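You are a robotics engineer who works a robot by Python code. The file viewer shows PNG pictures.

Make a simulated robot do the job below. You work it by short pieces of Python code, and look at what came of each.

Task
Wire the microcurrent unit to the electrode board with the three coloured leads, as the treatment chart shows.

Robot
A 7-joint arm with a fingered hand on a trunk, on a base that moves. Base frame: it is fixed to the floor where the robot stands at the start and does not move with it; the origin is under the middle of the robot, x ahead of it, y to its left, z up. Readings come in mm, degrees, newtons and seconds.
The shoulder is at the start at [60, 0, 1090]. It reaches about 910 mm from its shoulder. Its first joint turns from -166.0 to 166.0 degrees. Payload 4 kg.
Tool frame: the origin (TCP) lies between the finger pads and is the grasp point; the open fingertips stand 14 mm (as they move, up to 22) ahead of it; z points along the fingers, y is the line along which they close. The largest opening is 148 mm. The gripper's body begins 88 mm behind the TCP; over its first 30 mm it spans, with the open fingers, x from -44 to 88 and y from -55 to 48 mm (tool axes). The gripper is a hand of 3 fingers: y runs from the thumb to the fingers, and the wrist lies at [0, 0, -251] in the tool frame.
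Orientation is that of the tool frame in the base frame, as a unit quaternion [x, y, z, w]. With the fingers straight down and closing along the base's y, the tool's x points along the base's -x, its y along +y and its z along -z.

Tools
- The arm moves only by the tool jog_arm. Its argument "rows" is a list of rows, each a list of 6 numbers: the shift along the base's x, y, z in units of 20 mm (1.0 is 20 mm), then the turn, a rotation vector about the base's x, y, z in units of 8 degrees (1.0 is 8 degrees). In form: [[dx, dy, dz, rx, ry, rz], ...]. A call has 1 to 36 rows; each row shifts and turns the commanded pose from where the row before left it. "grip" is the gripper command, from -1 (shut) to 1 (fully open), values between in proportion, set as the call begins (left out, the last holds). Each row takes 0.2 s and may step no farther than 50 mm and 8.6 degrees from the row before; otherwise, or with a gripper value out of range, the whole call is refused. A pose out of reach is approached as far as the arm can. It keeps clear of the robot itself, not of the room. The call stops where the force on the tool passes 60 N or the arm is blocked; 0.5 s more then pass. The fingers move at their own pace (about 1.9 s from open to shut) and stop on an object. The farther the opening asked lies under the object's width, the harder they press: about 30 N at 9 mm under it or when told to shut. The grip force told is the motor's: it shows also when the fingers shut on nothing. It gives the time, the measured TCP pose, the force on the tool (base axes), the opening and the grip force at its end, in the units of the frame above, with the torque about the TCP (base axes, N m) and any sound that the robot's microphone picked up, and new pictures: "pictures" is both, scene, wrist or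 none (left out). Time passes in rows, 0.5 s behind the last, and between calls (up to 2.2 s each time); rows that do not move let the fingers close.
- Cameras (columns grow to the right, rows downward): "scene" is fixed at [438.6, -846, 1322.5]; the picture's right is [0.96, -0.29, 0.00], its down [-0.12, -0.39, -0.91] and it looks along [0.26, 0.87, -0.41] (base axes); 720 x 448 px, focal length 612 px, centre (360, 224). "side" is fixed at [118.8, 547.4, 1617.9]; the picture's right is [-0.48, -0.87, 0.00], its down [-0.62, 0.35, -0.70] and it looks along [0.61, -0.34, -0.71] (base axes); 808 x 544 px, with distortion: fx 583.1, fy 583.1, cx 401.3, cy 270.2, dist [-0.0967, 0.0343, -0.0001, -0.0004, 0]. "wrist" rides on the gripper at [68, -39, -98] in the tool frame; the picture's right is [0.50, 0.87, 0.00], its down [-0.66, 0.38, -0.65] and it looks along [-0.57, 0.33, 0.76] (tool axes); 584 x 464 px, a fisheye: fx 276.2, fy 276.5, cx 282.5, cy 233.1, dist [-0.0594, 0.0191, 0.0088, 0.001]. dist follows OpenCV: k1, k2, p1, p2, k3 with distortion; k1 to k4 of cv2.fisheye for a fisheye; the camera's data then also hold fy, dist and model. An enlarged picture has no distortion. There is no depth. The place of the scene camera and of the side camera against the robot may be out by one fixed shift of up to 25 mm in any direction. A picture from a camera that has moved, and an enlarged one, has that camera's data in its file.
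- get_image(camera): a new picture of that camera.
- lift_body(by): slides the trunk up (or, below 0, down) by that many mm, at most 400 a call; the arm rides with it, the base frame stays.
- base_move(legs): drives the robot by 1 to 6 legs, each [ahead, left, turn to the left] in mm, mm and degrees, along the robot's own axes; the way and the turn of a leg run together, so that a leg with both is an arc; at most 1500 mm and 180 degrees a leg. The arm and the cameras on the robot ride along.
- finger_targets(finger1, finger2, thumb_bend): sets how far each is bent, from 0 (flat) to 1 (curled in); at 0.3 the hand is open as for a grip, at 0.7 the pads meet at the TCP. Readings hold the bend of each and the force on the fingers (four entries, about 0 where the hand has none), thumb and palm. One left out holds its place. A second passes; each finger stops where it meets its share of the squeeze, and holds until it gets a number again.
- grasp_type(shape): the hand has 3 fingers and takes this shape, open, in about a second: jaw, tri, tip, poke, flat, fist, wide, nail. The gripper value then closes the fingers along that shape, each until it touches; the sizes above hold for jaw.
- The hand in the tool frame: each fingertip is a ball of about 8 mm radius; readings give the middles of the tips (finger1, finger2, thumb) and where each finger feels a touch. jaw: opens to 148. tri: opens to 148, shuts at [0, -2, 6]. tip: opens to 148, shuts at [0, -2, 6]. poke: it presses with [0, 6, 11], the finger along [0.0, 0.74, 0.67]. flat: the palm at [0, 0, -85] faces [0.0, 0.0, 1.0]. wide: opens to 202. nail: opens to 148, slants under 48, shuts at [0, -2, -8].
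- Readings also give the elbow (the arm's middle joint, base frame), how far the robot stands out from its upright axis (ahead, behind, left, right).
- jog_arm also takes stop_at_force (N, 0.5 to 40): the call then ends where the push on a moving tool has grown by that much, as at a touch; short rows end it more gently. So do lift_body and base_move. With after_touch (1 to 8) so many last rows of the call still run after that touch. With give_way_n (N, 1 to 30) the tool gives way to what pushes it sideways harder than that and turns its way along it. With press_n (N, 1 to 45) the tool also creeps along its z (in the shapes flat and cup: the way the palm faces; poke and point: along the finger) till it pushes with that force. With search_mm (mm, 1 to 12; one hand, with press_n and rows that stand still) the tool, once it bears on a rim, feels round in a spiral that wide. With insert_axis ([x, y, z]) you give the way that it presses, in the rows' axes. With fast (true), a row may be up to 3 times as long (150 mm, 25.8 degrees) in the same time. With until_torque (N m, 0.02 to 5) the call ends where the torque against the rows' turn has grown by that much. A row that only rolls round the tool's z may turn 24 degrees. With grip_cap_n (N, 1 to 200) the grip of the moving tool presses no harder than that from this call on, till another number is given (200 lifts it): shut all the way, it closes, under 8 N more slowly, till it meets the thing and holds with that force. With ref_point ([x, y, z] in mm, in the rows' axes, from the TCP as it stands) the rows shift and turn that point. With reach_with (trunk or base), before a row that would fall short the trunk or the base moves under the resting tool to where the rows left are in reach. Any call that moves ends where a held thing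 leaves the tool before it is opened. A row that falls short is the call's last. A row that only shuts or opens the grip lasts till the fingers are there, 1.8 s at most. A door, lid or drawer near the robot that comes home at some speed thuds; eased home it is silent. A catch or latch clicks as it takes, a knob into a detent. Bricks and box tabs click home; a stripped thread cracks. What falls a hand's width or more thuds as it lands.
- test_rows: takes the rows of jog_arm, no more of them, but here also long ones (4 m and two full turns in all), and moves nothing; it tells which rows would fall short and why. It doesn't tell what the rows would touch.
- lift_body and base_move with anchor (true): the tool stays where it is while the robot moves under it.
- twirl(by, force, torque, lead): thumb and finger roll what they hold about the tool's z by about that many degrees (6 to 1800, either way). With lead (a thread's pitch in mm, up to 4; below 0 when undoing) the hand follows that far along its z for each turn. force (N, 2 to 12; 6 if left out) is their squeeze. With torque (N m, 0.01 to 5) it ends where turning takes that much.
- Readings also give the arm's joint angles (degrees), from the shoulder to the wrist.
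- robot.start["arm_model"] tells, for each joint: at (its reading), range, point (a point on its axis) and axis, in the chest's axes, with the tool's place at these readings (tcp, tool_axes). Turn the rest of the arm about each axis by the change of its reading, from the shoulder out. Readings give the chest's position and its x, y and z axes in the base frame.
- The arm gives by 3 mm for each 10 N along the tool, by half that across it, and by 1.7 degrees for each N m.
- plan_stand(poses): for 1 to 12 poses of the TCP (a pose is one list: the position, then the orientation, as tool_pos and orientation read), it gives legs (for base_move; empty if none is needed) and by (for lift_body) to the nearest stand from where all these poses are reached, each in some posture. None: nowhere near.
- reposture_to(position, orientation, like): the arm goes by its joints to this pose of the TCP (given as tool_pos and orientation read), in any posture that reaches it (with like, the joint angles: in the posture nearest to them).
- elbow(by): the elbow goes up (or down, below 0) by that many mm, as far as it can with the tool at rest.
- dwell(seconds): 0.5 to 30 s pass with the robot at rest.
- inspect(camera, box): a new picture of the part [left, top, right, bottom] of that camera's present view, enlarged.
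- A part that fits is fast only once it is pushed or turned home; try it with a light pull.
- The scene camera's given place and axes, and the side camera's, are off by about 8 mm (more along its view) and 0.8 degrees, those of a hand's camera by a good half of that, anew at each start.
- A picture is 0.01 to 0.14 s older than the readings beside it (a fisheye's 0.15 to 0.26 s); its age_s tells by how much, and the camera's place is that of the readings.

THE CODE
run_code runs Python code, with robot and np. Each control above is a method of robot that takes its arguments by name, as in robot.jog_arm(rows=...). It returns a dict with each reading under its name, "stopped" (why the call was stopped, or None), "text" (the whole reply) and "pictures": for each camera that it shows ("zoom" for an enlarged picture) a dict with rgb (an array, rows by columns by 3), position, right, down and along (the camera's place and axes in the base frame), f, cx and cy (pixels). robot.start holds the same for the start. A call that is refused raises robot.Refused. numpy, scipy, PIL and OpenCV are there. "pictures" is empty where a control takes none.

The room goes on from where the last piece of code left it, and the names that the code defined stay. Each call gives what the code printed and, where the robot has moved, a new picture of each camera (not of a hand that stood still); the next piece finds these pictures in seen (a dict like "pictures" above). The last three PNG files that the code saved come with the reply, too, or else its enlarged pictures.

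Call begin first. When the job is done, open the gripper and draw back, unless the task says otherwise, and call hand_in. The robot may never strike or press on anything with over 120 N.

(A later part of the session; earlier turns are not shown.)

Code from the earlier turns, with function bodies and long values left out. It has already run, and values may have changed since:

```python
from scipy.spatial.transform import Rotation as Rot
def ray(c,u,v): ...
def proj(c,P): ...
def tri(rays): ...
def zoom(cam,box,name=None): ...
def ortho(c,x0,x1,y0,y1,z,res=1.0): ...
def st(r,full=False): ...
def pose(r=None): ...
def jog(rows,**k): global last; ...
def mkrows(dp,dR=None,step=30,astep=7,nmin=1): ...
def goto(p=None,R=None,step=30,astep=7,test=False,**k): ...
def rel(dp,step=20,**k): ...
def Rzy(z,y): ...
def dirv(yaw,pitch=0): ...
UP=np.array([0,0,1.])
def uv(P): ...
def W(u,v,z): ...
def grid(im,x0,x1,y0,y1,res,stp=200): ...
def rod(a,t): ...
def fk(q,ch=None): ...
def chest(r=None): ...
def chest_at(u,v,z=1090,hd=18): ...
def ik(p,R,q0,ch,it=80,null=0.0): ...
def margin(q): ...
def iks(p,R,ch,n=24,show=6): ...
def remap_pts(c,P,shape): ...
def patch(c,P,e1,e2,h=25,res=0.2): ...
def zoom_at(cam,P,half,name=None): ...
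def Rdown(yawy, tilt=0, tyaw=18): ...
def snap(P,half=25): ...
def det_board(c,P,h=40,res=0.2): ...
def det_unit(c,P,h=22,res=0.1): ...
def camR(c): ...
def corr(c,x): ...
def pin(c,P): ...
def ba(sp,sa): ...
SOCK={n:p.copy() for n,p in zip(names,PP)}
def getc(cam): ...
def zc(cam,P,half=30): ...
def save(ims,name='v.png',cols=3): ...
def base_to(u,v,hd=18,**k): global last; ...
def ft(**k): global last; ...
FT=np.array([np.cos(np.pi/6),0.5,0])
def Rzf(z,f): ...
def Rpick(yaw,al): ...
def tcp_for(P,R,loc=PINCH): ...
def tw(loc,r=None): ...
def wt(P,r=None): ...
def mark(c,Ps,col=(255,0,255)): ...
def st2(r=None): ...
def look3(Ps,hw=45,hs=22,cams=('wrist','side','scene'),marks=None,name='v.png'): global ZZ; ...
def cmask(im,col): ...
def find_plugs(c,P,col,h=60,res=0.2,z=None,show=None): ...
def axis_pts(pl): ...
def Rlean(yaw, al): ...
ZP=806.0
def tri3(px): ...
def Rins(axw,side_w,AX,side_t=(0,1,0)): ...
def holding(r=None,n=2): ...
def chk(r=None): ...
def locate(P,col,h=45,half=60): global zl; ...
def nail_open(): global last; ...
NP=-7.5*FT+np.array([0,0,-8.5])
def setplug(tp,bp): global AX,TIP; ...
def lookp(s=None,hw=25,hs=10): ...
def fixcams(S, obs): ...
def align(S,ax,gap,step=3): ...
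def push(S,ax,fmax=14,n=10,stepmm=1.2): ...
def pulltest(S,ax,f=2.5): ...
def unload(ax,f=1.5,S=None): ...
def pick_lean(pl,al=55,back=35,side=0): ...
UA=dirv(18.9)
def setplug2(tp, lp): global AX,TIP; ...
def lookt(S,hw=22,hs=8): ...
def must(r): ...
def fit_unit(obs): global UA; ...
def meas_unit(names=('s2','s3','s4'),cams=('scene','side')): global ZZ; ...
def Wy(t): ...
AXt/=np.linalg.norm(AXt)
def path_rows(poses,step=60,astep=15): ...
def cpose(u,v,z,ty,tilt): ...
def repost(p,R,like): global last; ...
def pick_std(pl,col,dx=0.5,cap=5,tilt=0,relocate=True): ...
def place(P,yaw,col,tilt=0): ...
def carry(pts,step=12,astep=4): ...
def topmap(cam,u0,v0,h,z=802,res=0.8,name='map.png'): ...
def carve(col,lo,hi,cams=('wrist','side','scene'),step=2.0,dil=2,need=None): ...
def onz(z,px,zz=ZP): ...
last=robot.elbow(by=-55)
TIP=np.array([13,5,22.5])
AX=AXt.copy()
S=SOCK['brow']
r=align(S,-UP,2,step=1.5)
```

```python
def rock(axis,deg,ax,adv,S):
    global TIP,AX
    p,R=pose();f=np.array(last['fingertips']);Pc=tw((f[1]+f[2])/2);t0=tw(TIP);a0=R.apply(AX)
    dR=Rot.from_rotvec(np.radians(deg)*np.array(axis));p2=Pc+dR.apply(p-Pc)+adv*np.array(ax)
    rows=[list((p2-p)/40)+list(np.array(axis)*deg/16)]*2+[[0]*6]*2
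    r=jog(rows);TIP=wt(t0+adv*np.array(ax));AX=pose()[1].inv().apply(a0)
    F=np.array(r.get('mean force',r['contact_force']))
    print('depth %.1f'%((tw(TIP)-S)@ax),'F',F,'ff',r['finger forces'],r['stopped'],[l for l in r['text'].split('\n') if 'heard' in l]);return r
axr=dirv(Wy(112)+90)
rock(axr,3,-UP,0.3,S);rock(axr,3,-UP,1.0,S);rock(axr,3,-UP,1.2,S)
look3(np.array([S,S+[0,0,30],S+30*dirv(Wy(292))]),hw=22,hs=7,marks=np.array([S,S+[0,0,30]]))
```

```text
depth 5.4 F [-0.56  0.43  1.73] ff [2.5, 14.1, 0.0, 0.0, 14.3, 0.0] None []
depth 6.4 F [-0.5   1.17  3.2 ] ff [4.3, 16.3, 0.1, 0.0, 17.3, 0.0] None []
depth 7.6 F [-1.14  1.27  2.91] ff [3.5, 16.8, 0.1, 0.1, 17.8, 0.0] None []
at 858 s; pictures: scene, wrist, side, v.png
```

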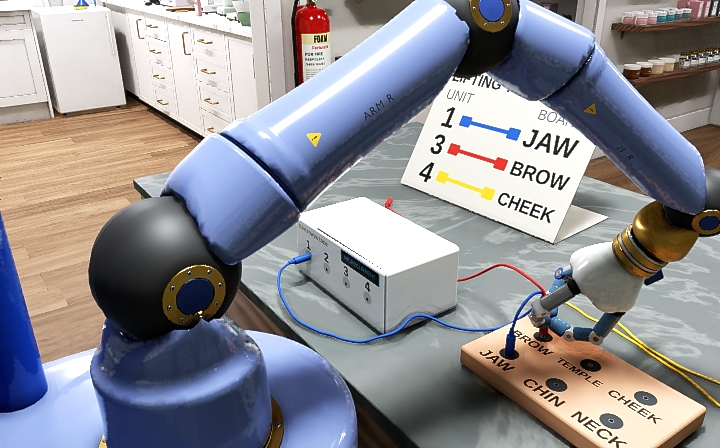

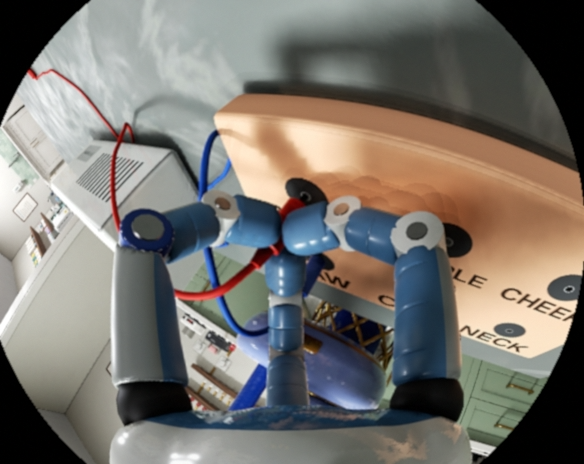

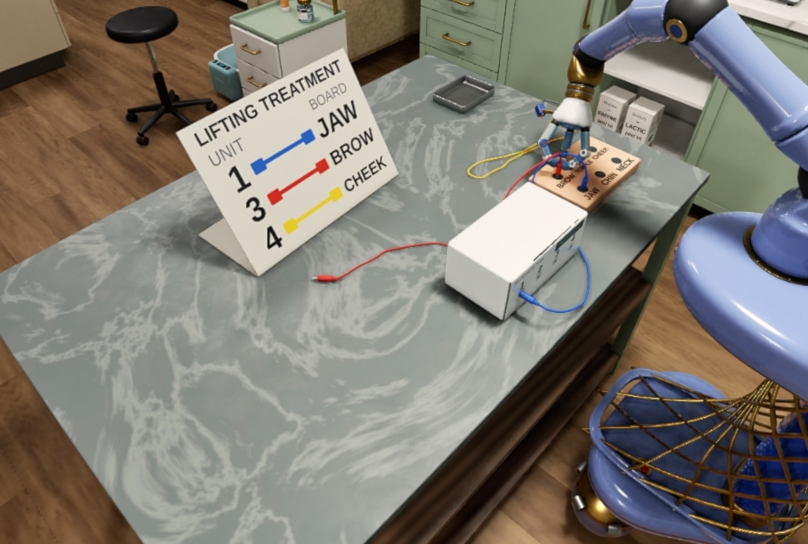

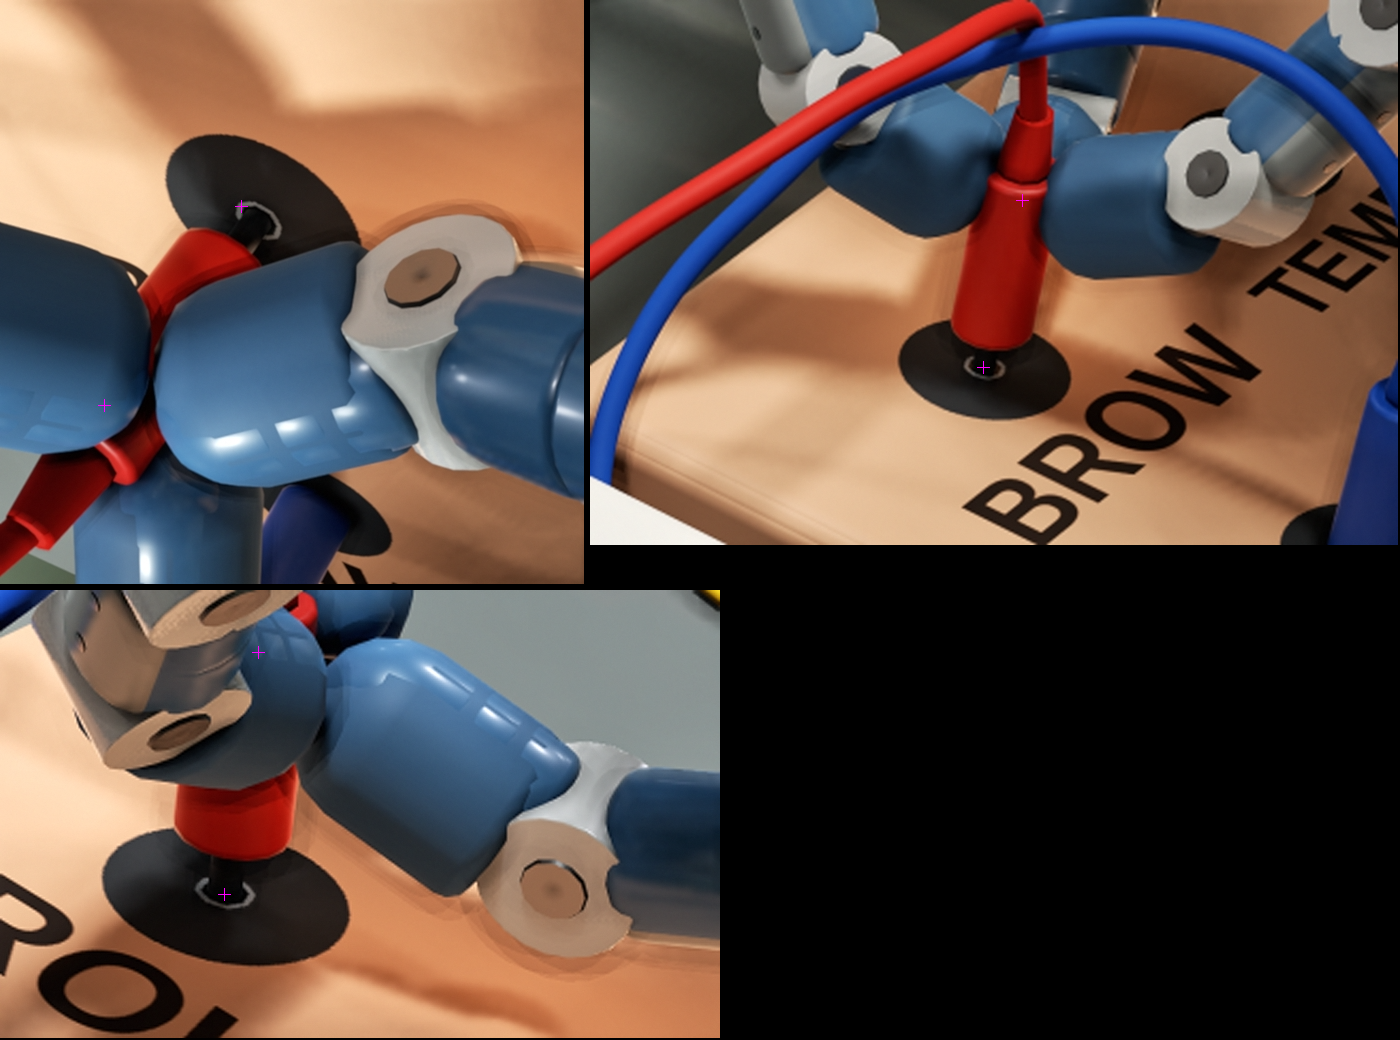

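```python
for k in range(3):
    r=rock(axr,3,-UP,1.1,S)
    if np.array(r.get('mean force',r['contact_force']))[2]>7.5 or r['stopped']: break
st2()
look3(np.array([S,S+[0,0,30],S+30*dirv(Wy(292))]),hw=22,hs=7,marks=np.array([S,S+[0,0,30]]))
```

```text
depth 8.7 F [-1.23  1.13  2.68] ff [8.4, 13.3, 0.0, 0.1, 13.9, 0.1] None []
depth 9.8 F [-0.96  0.62  6.09] ff [7.6, 15.3, 0.1, 0.1, 15.5, 0.0] None []
depth 10.9 F [-1.54  0.61  6.7 ] ff [7.3, 16.3, 0.1, 0.0, 16.1, 0.0] None []
t 860.8 pos [ 887.6 -255.5  851.7] F [-0.9  0.8  7.8] M [ 0.06  0.08 -0.02] w 5.8 gf 14.8 stopped None
  bend [0.78, 0.72, 0.61] ff [7.3, 16.3, 0.1, 0.0, 16.1, 0.0] tips [[4.1, 2.1, -12.5], [-11.8, 7.7, -7.0], [0.1, -11.2, -7.8]] touch [[-1.7, -2.6, -5.8], [-10.7, 1.0, -1.5], [-4.6, -8.5, -3.5]]
at 861 s; pictures: scene, wrist, side, v.png
```

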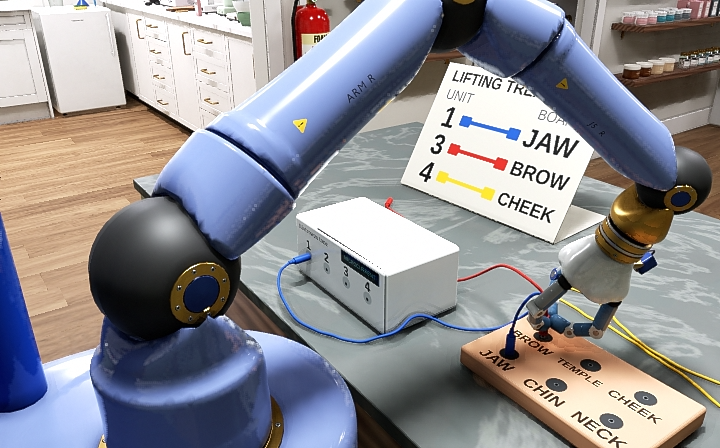

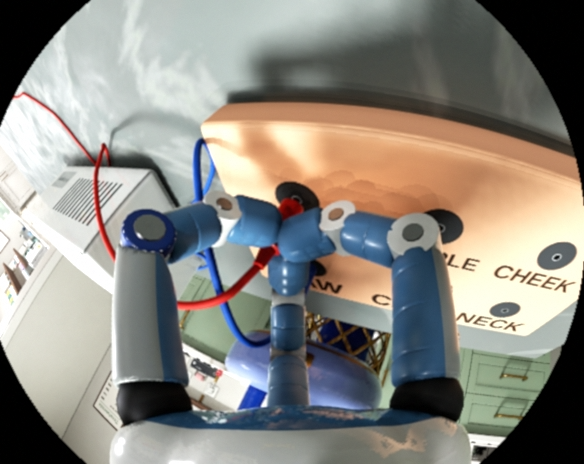

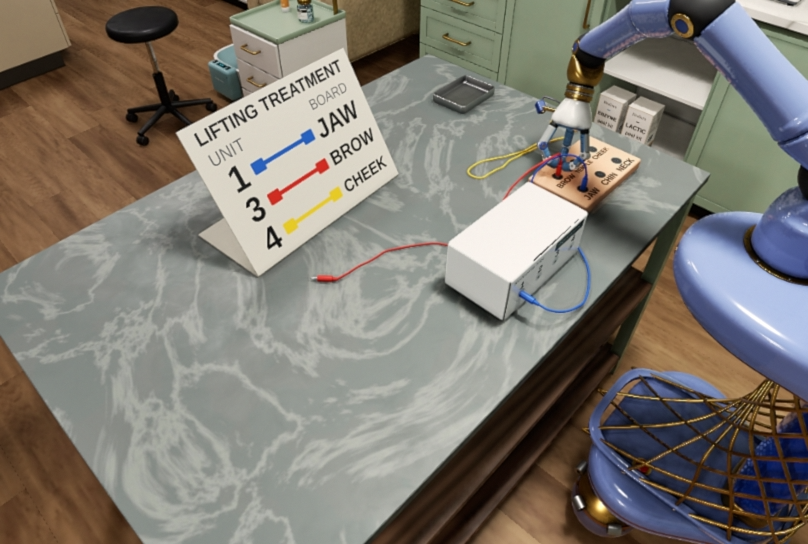

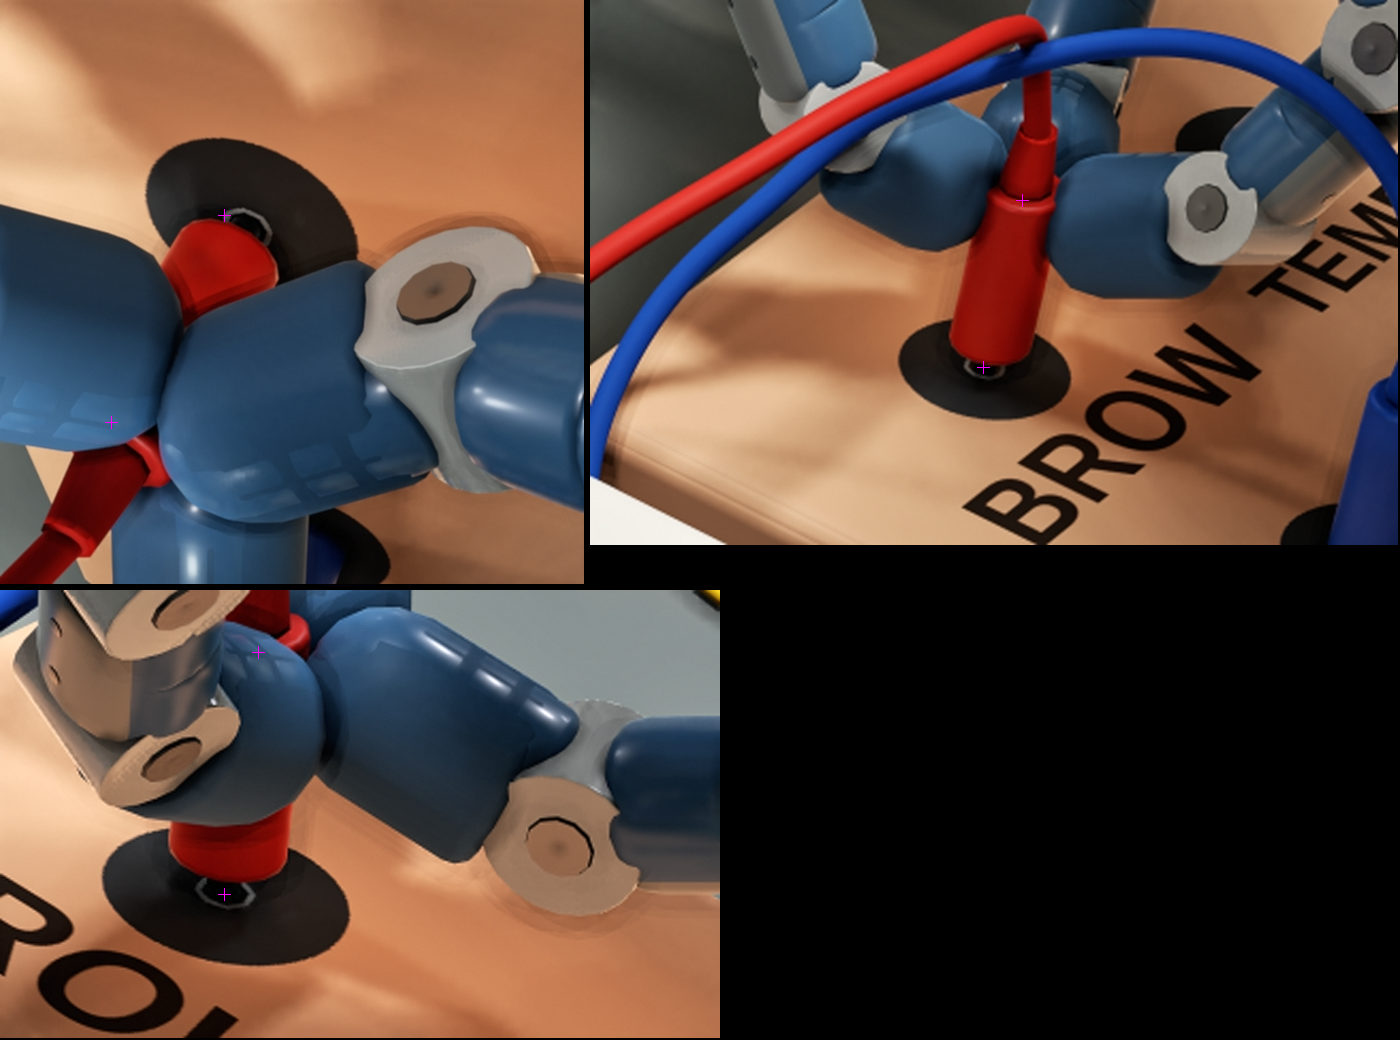

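```python
r=jog([[0]*6]*4,grip=-1,grip_cap_n=20);st2()
push(S,-UP,fmax=13.5,n=7,stepmm=1.1)
look3(np.array([S,S+[0,0,30],S+30*dirv(Wy(292))]),hw=22,hs=7,marks=np.array([S,S+[0,0,30]]))
```

```text
t 861.7 pos [ 887.5 -255.4  851.6] F [-1.7  1.   6.3] M [ 0.07  0.08 -0.02] w 5.3 gf 20.7 stopped None
  bend [0.78, 0.72, 0.61] ff [11.7, 19.4, 0.0, 0.0, 19.2, 0.0] tips [[2.0, 2.8, -12.4], [-11.8, 7.7, -7.0], [0.1, -11.2, -7.8]] touch [[-3.5, -2.4, -6.1], [-10.2, 1.1, -1.1], [-4.1, -8.1, -1.7]]
depth 11.4 Fax 9.1 F [-1.95  1.3   9.1 ] ff [11.4, 20.5, 0.0, 0.0, 19.9, 0.0] t1 [-3.4, -2.4, -7.2] None []
depth 11.7 Fax 9.8 F [-1.73 -0.06  9.84] ff [10.9, 22.1, 0.0, 0.0, 18.8, 0.0] t1 [-3.2, -1.8, -7.6] None []
depth 11.9 Fax 11.8 F [-2.   -1.14 11.78] ff [11.2, 22.4, 0.0, 0.0, 19.5, 0.0] t1 [-2.9, -2.5, -6.7] None []
depth 11.9 Fax 12.6 F [-0.59 -0.28 12.59] ff [11.7, 22.5, 0.1, 0.1, 20.8, 0.0] t1 [-2.3, -2.2, -6.4] None []
depth 13.1 Fax 9.6 F [-0.81  0.    9.56] ff [11.8, 21.8, 0.0, 0.0, 20.4, 0.1] t1 [-2.5, -2.7, -7.2] None []
depth 15.9 Fax 9.3 F [-0.74  0.6   9.26] ff [12.1, 21.3, 0.0, 0.1, 20.2, 0.0] t1 [-3.0, -2.4, -6.9] None ['heard: snap']
at 867 s; pictures: scene, wrist, side, v.png
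```

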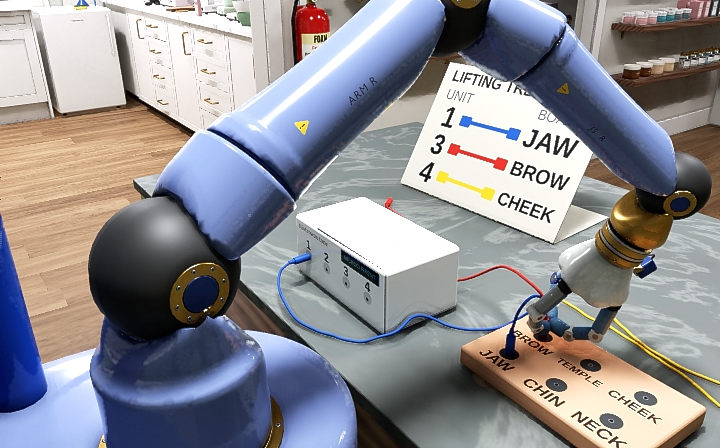

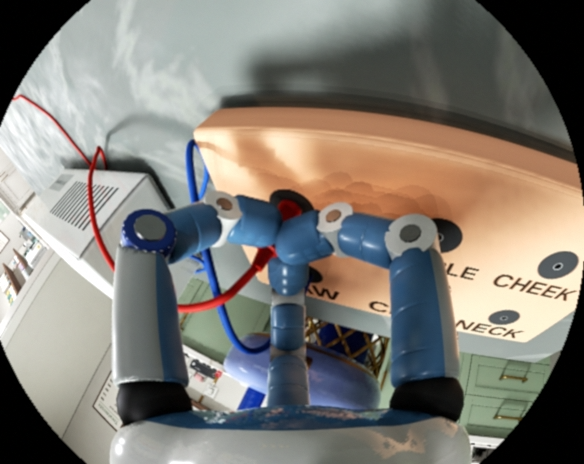

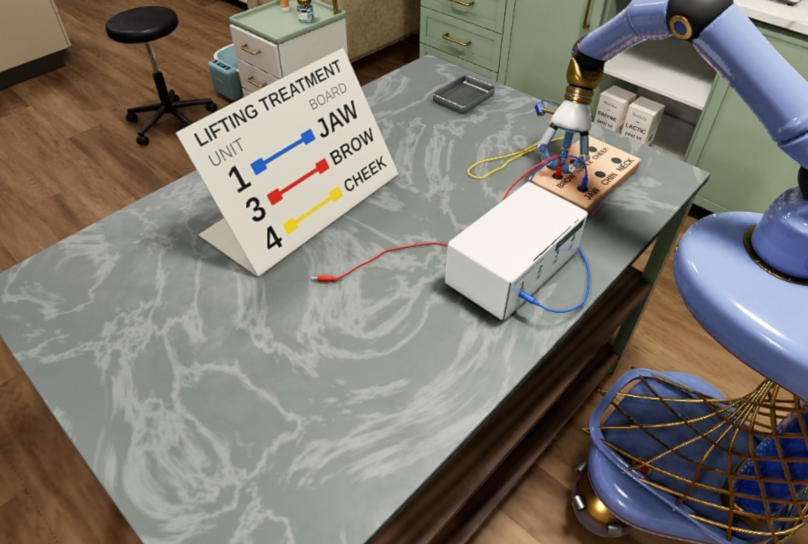

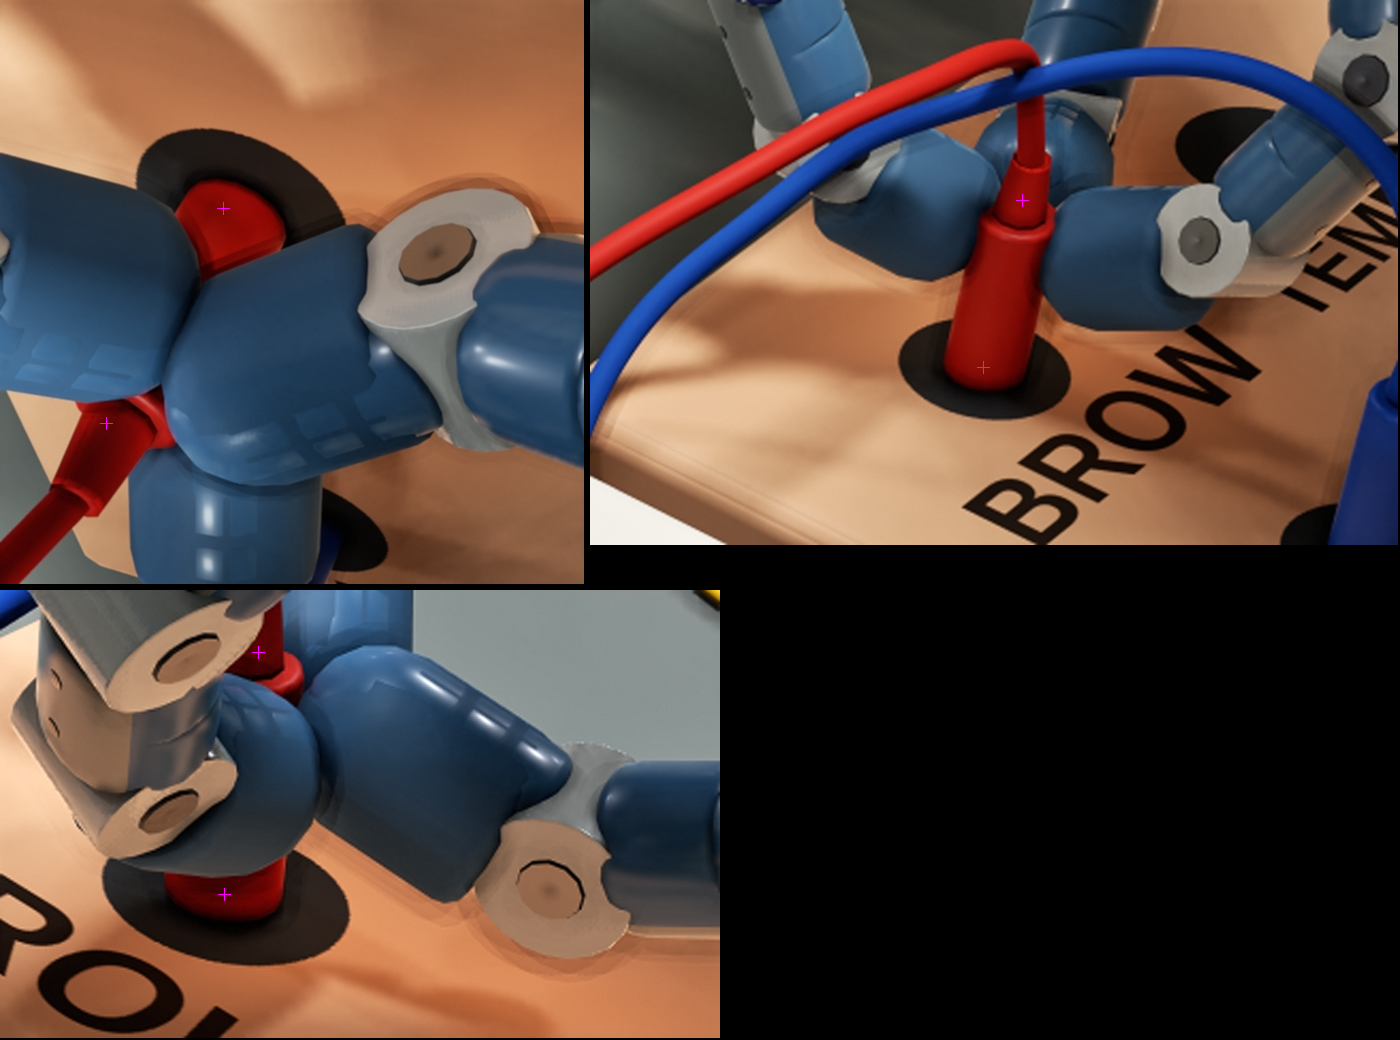

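```python
push(S,-UP,fmax=12.5,n=3,stepmm=0.9)
unload(-UP,f=2.5)
r=jog([[0]*6]*3,grip=-0.72);st2()
r=rel([0,0,6],step=2);st(r)
r=jog([[0]*6]*2,grip=-0.62);st(r)
back=-dirv(Wy(112))
r=rel(back*22+[0,0,8],step=4,stop_at_force=3);st(r);must(r)
r=rel(back*45+[0,0,35],step=8);must(r)
r=rel([0,0,60],step=15);must(r)
look3(np.array([S,S+[0,0,40],SOCK['jaw'],SOCK['jaw']+[0,0,40]]),hw=22,hs=9)
```

```text
depth 16.3 Fax 10.9 F [-0.85 -0.73 10.9 ] ff [12.7, 21.7, 0.1, 0.0, 19.8, 0.0] t1 [-2.5, -2.5, -7.1] None []
depth 16.3 Fax 11.0 F [ 1.19  0.87 10.97] ff [13.1, 21.1, 0.0, 0.1, 21.3, 0.0] t1 [-3.2, -1.5, -7.2] None []
depth 15.8 Fax 14.0 F [ 0.06  1.13 14.03] ff [12.1, 22.4, 0.0, 0.0, 21.9, 0.0] t1 [-2.4, -0.8, -7.0] None []
unloaded to 1.0
t 876.1 pos [ 888.1 -256.9  846.6] F [ 0.7 -0.1  0.8] M [ 0.   -0.01 -0.03] w 20.8 gf 0.1 stopped None
  bend [0.7, 0.7, 0.58] ff [0.0, 0.0, 0.0, 0.1, 0.1, 0.0] tips [[14.9, 8.8, -8.0], [-15.7, 9.6, -7.8], [-0.4, -18.0, -8.3]] touch None
t 877.0 pos [ 888.2 -255.   853. ] F [-0.1  0.3 -0.3] M [-0.01  0.01  0.01] w 20.5 gf 0.1 stopped None
t 877.8 pos [ 888.2 -255.   852.9] F [-0.8  0.3 -0.7] M [-0.01 -0.01 -0.02] w 26.7 gf 0.1 stopped None
t 879.4 pos [ 902.2 -273.3  860.8] F [ 0.   0.  -0.3] M [ 0.03 -0.01 -0.02] w 26.7 gf 0.1 stopped None
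at 883 s; pictures: scene, wrist, side, v.png
```

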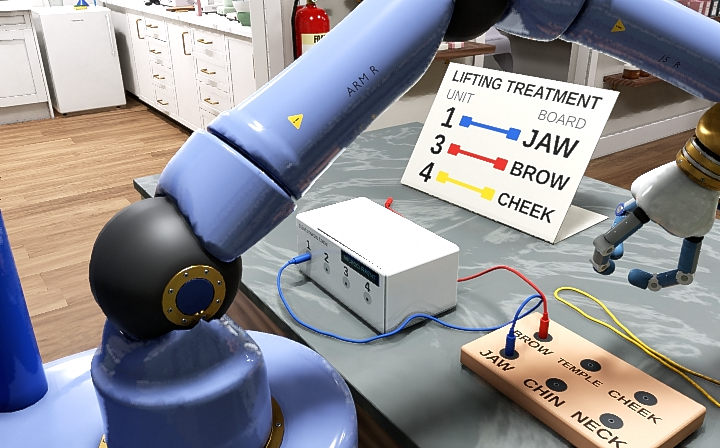

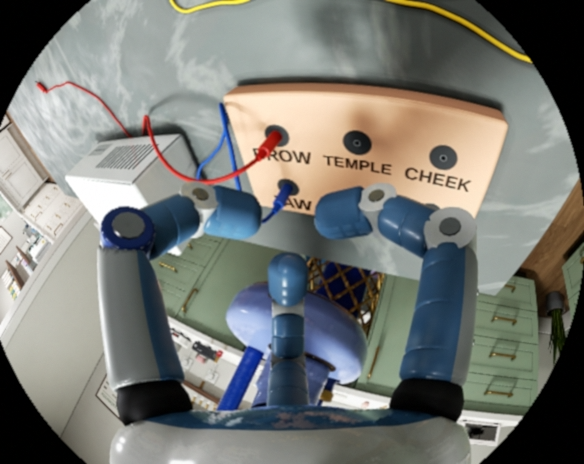

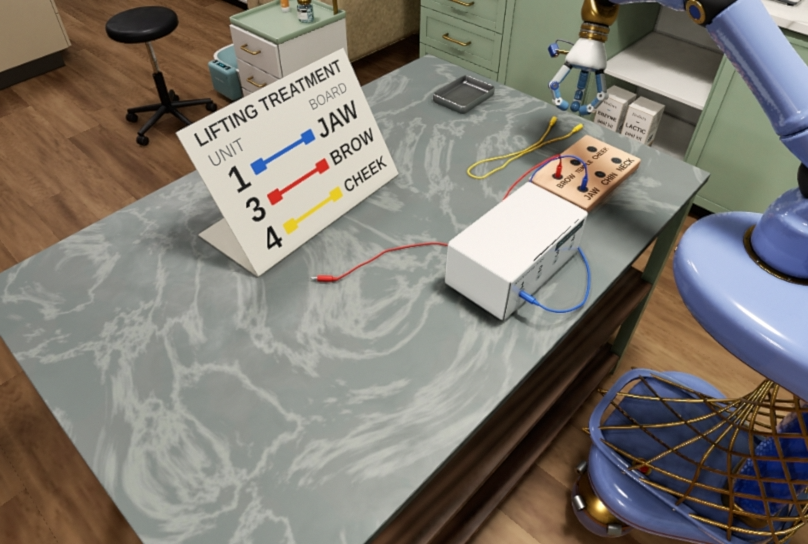

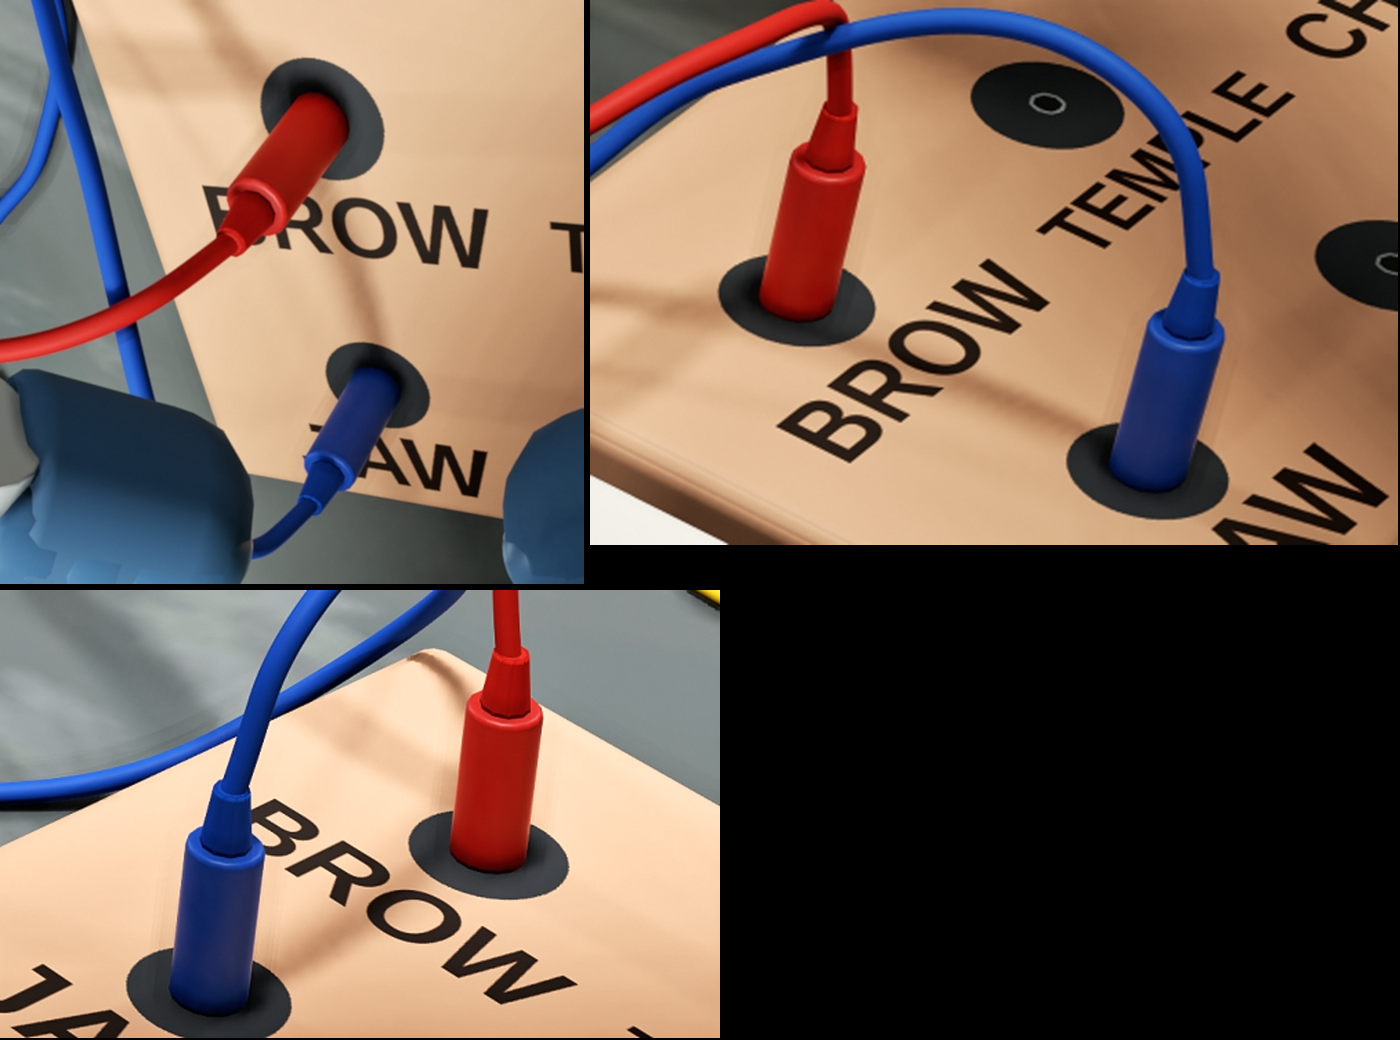

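```python
r=goto(W(800,-540,1030),Rpick(Wy(60),70),step=20);must(r);print(r['joint angles'])
zs=zc('side',W(900,55,ZP),60);q=find_plugs(zs,W(900,55,ZP),'red',h=70);pl=q[0]
print('lean');o=iks(pl['c'],Rpick(pl['yaw'],55),chest_at(200,-100),n=20,show=3)
print('mid');o=iks(W(800,-430,1100),Rins(UA,UP,AXt,FT),chest_at(200,-440),n=20,show=3)
for (u,v) in[(90,-440),(80,-540)]:
  for s in ('s3','s4'):
    print(u,v,s);o=iks(SOCK[s]-50*UA,Rins(UA,UP,AXt,FT),chest_at(u,v),n=20,show=2)
```

```text
[2.1, 25.4, -13.5, 91.0, 28.6, 61.7, -28.4]
red centre [867.71 320.83 806.  ] uv [924.38  36.99] yaw 57.6 L 29.2 w 16.6
lean
   [ -9.  60.  -7.  77.  67.  26. -30.] margin 58.0 elbow uv [ 568.  -56. 1225.]
   [  2.  61.  10.  77.  41.  18. -15.] margin 57.0 elbow uv [ 571. -103. 1223.]
   [10. 63. 24. 77.  6. 15. 11.] margin 55.0 elbow uv [ 573. -141. 1213.]
mid
   [ -5.   6.   3. 121. 104. -15. -39.] margin 26.0 elbow uv [ 330. -432. 1421.]
   [-75.  18. -76. 121.  40.   6.  33.] margin 26.0 elbow uv [ 324. -340. 1407.]
   [-71.  15. -70. 121.  -5.   4.  76.] margin 26.0 elbow uv [ 324. -360. 1413.]
90 -440 s3
   [-108.   89.  -72.  135.  129.   30.   18.] margin 12.0 elbow uv [  77. -110. 1086.]
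   [ -59.   41.  -16.  135. -123.   40. -124.] margin 12.0 elbow uv [ 286. -231. 1319.]
90 -440 s4
   [-105.   94.  -73.  142.  140.   40.    7.] margin 5.0 elbow uv [  99. -107. 1057.]
   [ -43.   39.   -7.  142. -135.   48. -122.] margin 5.0 elbow uv [ 329. -280. 1328.]
80 -540 s3
   [-85.  52. -36. 119.  89. -21.  37.] margin 28.0 elbow uv [ 188. -259. 1273.]
   [-102.   69.  -59.  119.   53.    3.   85.] margin 28.0 elbow uv [ 106. -220. 1194.]
80 -540 s4
   [-107.   82.  -70.  127.  118.   20.   27.] margin 20.0 elbow uv [  75. -209. 1122.]
   [ -70.   45.  -24.  127. -113.   32. -130.] margin 20.0 elbow uv [ 244. -299. 1305.]
at 887 s; pictures: scene, wrist, side, 1023_zoom.png
```

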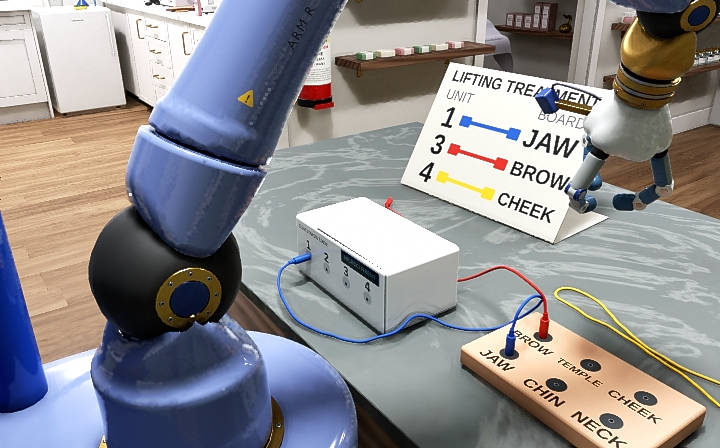

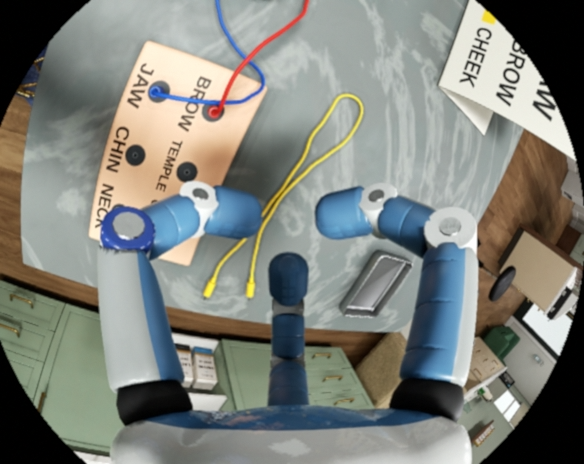

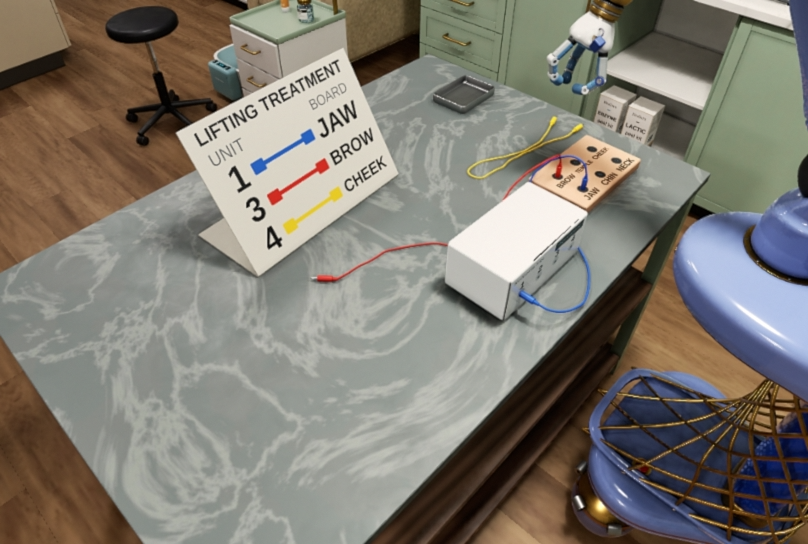

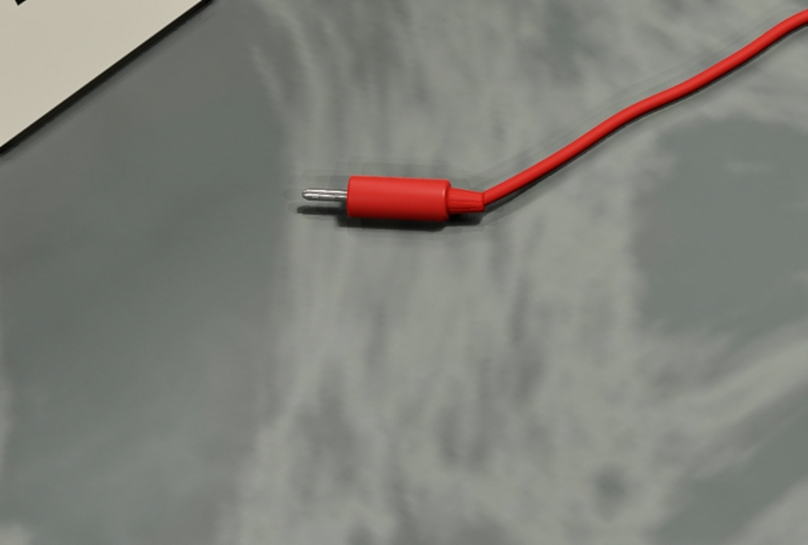

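```python
base_to(190,-120)
R=Rpick(pl['yaw'],55)
jog([[0]*6]*2,grip=-0.5)
r=goto(tcp_for(pl['c']+[0,0,170],R,NP),R,step=25);must(r)
r=goto(tcp_for(pl['c']+[0,0,60]-45*dirv(pl['yaw']),R,NP),R,step=20);must(r);print(r['joint angles'])
pl2=locate(pl['c'],'red',h=45)
```

```text
base [ 187.76 -118.21 1083.8 ] [214.6, -54.2, 18.0] None
[-3.6, 50.8, 1.3, 83.6, 51.0, 24.4, -19.2]
red centre [868.95 317.06 806.  ] uv [924.4   33.02] yaw 57.5 L 30.0 w 13.3
at 896 s; pictures: scene, wrist, side, 1031_zoom.png
```

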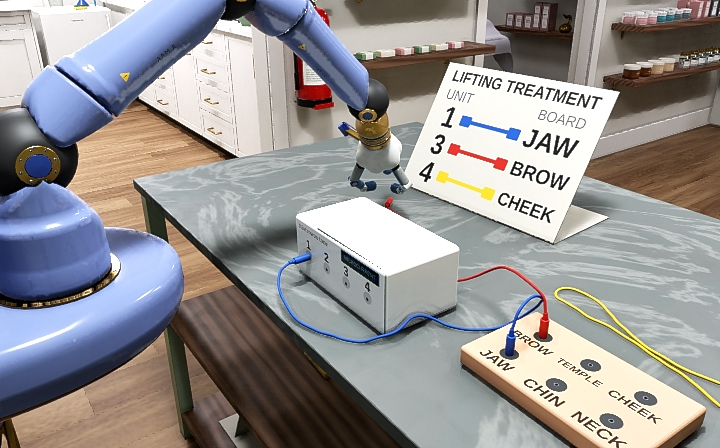

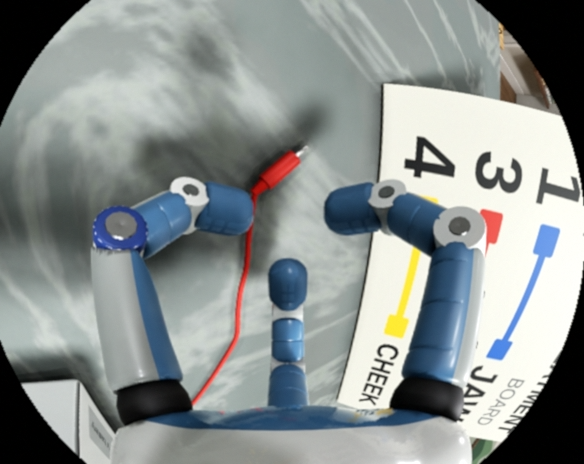

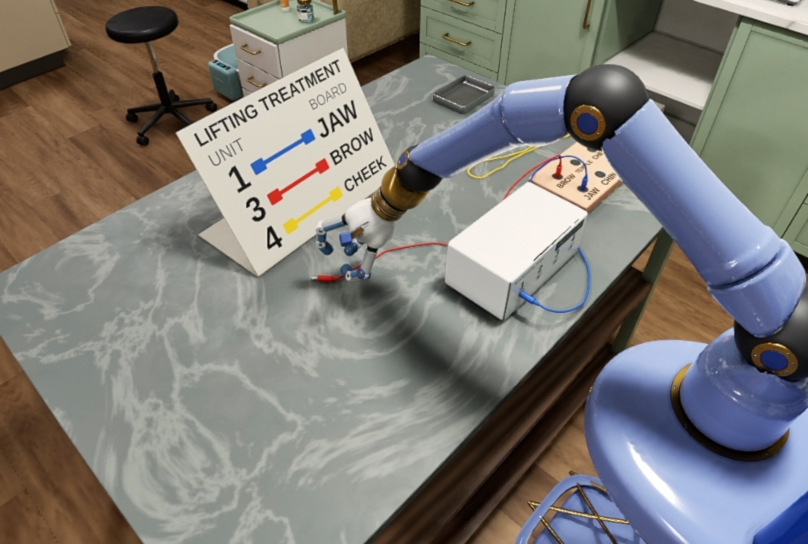

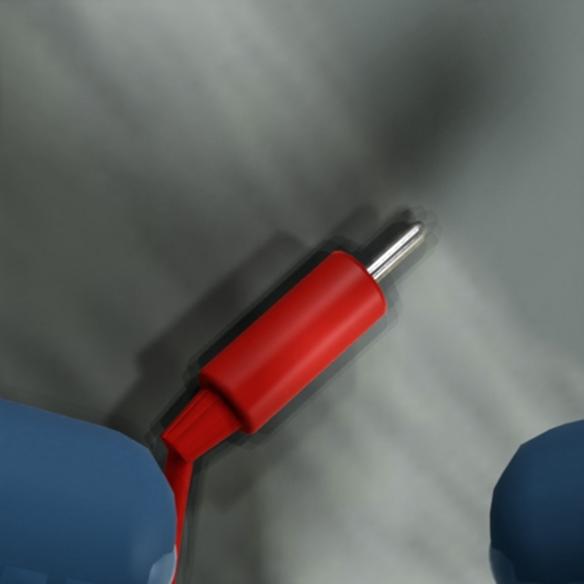

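```python
pp=dict(pl2);pp['tip']=0.8*pl2['tip']+0.2*pl['tip']
pick_lean(pp)
r=rel(np.array([0,0,25.])-10*dirv(Wy(80)),step=5);must(r);chk()
r=rel(np.array([0,0,35.])-40*dirv(Wy(80)),step=7,grip=-1,grip_cap_n=15);must(r);chk();st2()
TIP=np.array([13,5,22.5]);AX=AXt.copy()
robot.dwell(seconds=0.5);lookp()
```

```text
t 898.3 pos [869.1 324.4 837.2] F [-0.3 -0.6  0.3] M [-0.02  0.    0.02] w 28.6 gf 0.1 stopped None
[-8.0, 58.4, -2.0, 73.0, 49.1, 26.3, -12.8]
[829.7  809.86 809.4 ] pinch off [-0.18 -0.68  4.85]
[825.79 810.05 809.66] [0.0, 0.0, 0.0, 0.0, 1.3, 0.0]
t 907.5 pos [871.5 321.  808.4] F [ 0.2 -0.3  3.3] M [0.01 0.   0.  ] w 7.8 gf 4.5 stopped None
  bend [0.75, 0.72, 0.61] ff [4.7, 5.8, 0.0, 0.0, 5.8, 0.0] tips [[7.1, 4.2, -9.8], [-11.1, 8.2, -6.7], [0.2, -13.2, -7.5]] touch [[1.6, 2.2, -3.1], [-9.1, 3.2, -0.9], [-5.3, -7.8, -1.2]]
t 908.7 pos [870.7 320.8 817.7] F [ 0.5  0.2 -0.6] M [-0.01  0.   -0.04] w 7.7 gf 3.7 stopped None
  bend [0.75, 0.72, 0.61] ff [1.3, 5.0, 0.0, 0.0, 5.1, 0.1] tips [[6.2, 3.3, -8.8], [-11.2, 7.0, -7.8], [0.2, -13.2, -7.5]] touch [[2.4, 2.1, -2.3], [-9.4, 1.6, -2.9], [-4.5, -8.3, -1.8]]
t 913.2 pos [870.8 320.8 817.7] F [ 0.3 -0.4 -0.1] M [-0.02  0.03  0.03] w 5.3 gf 19.8 stopped None
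  bend [0.77, 0.72, 0.61] ff [11.5, 20.2, 0.1, 0.1, 20.9, 0.0] tips [[3.7, 1.8, -11.8], [-11.2, 7.0, -7.8], [0.2, -13.2, -7.5]] touch [[-1.8, 0.5, -3.7], [-10.2, 0.9, -1.6], [-4.8, -8.7, -0.9]]
t 916.8 pos [876.1 272.4 877.2] F [-0.1 -0.1  0.2] M [0.   0.02 0.04] w 5.3 gf 15.2 stopped None
  bend [0.76, 0.72, 0.61] ff [7.0, 18.8, 0.0, 0.1, 18.9, 0.0] tips [[3.7, 1.8, -11.8], [-11.2, 7.0, -7.8], [0.2, -13.2, -7.5]] touch [[-0.8, -0.5, -4.0], [-9.9, 0.9, -2.1], [-4.7, -9.1, -0.8]]
at 917 s; pictures: scene, wrist, side, v.png
```

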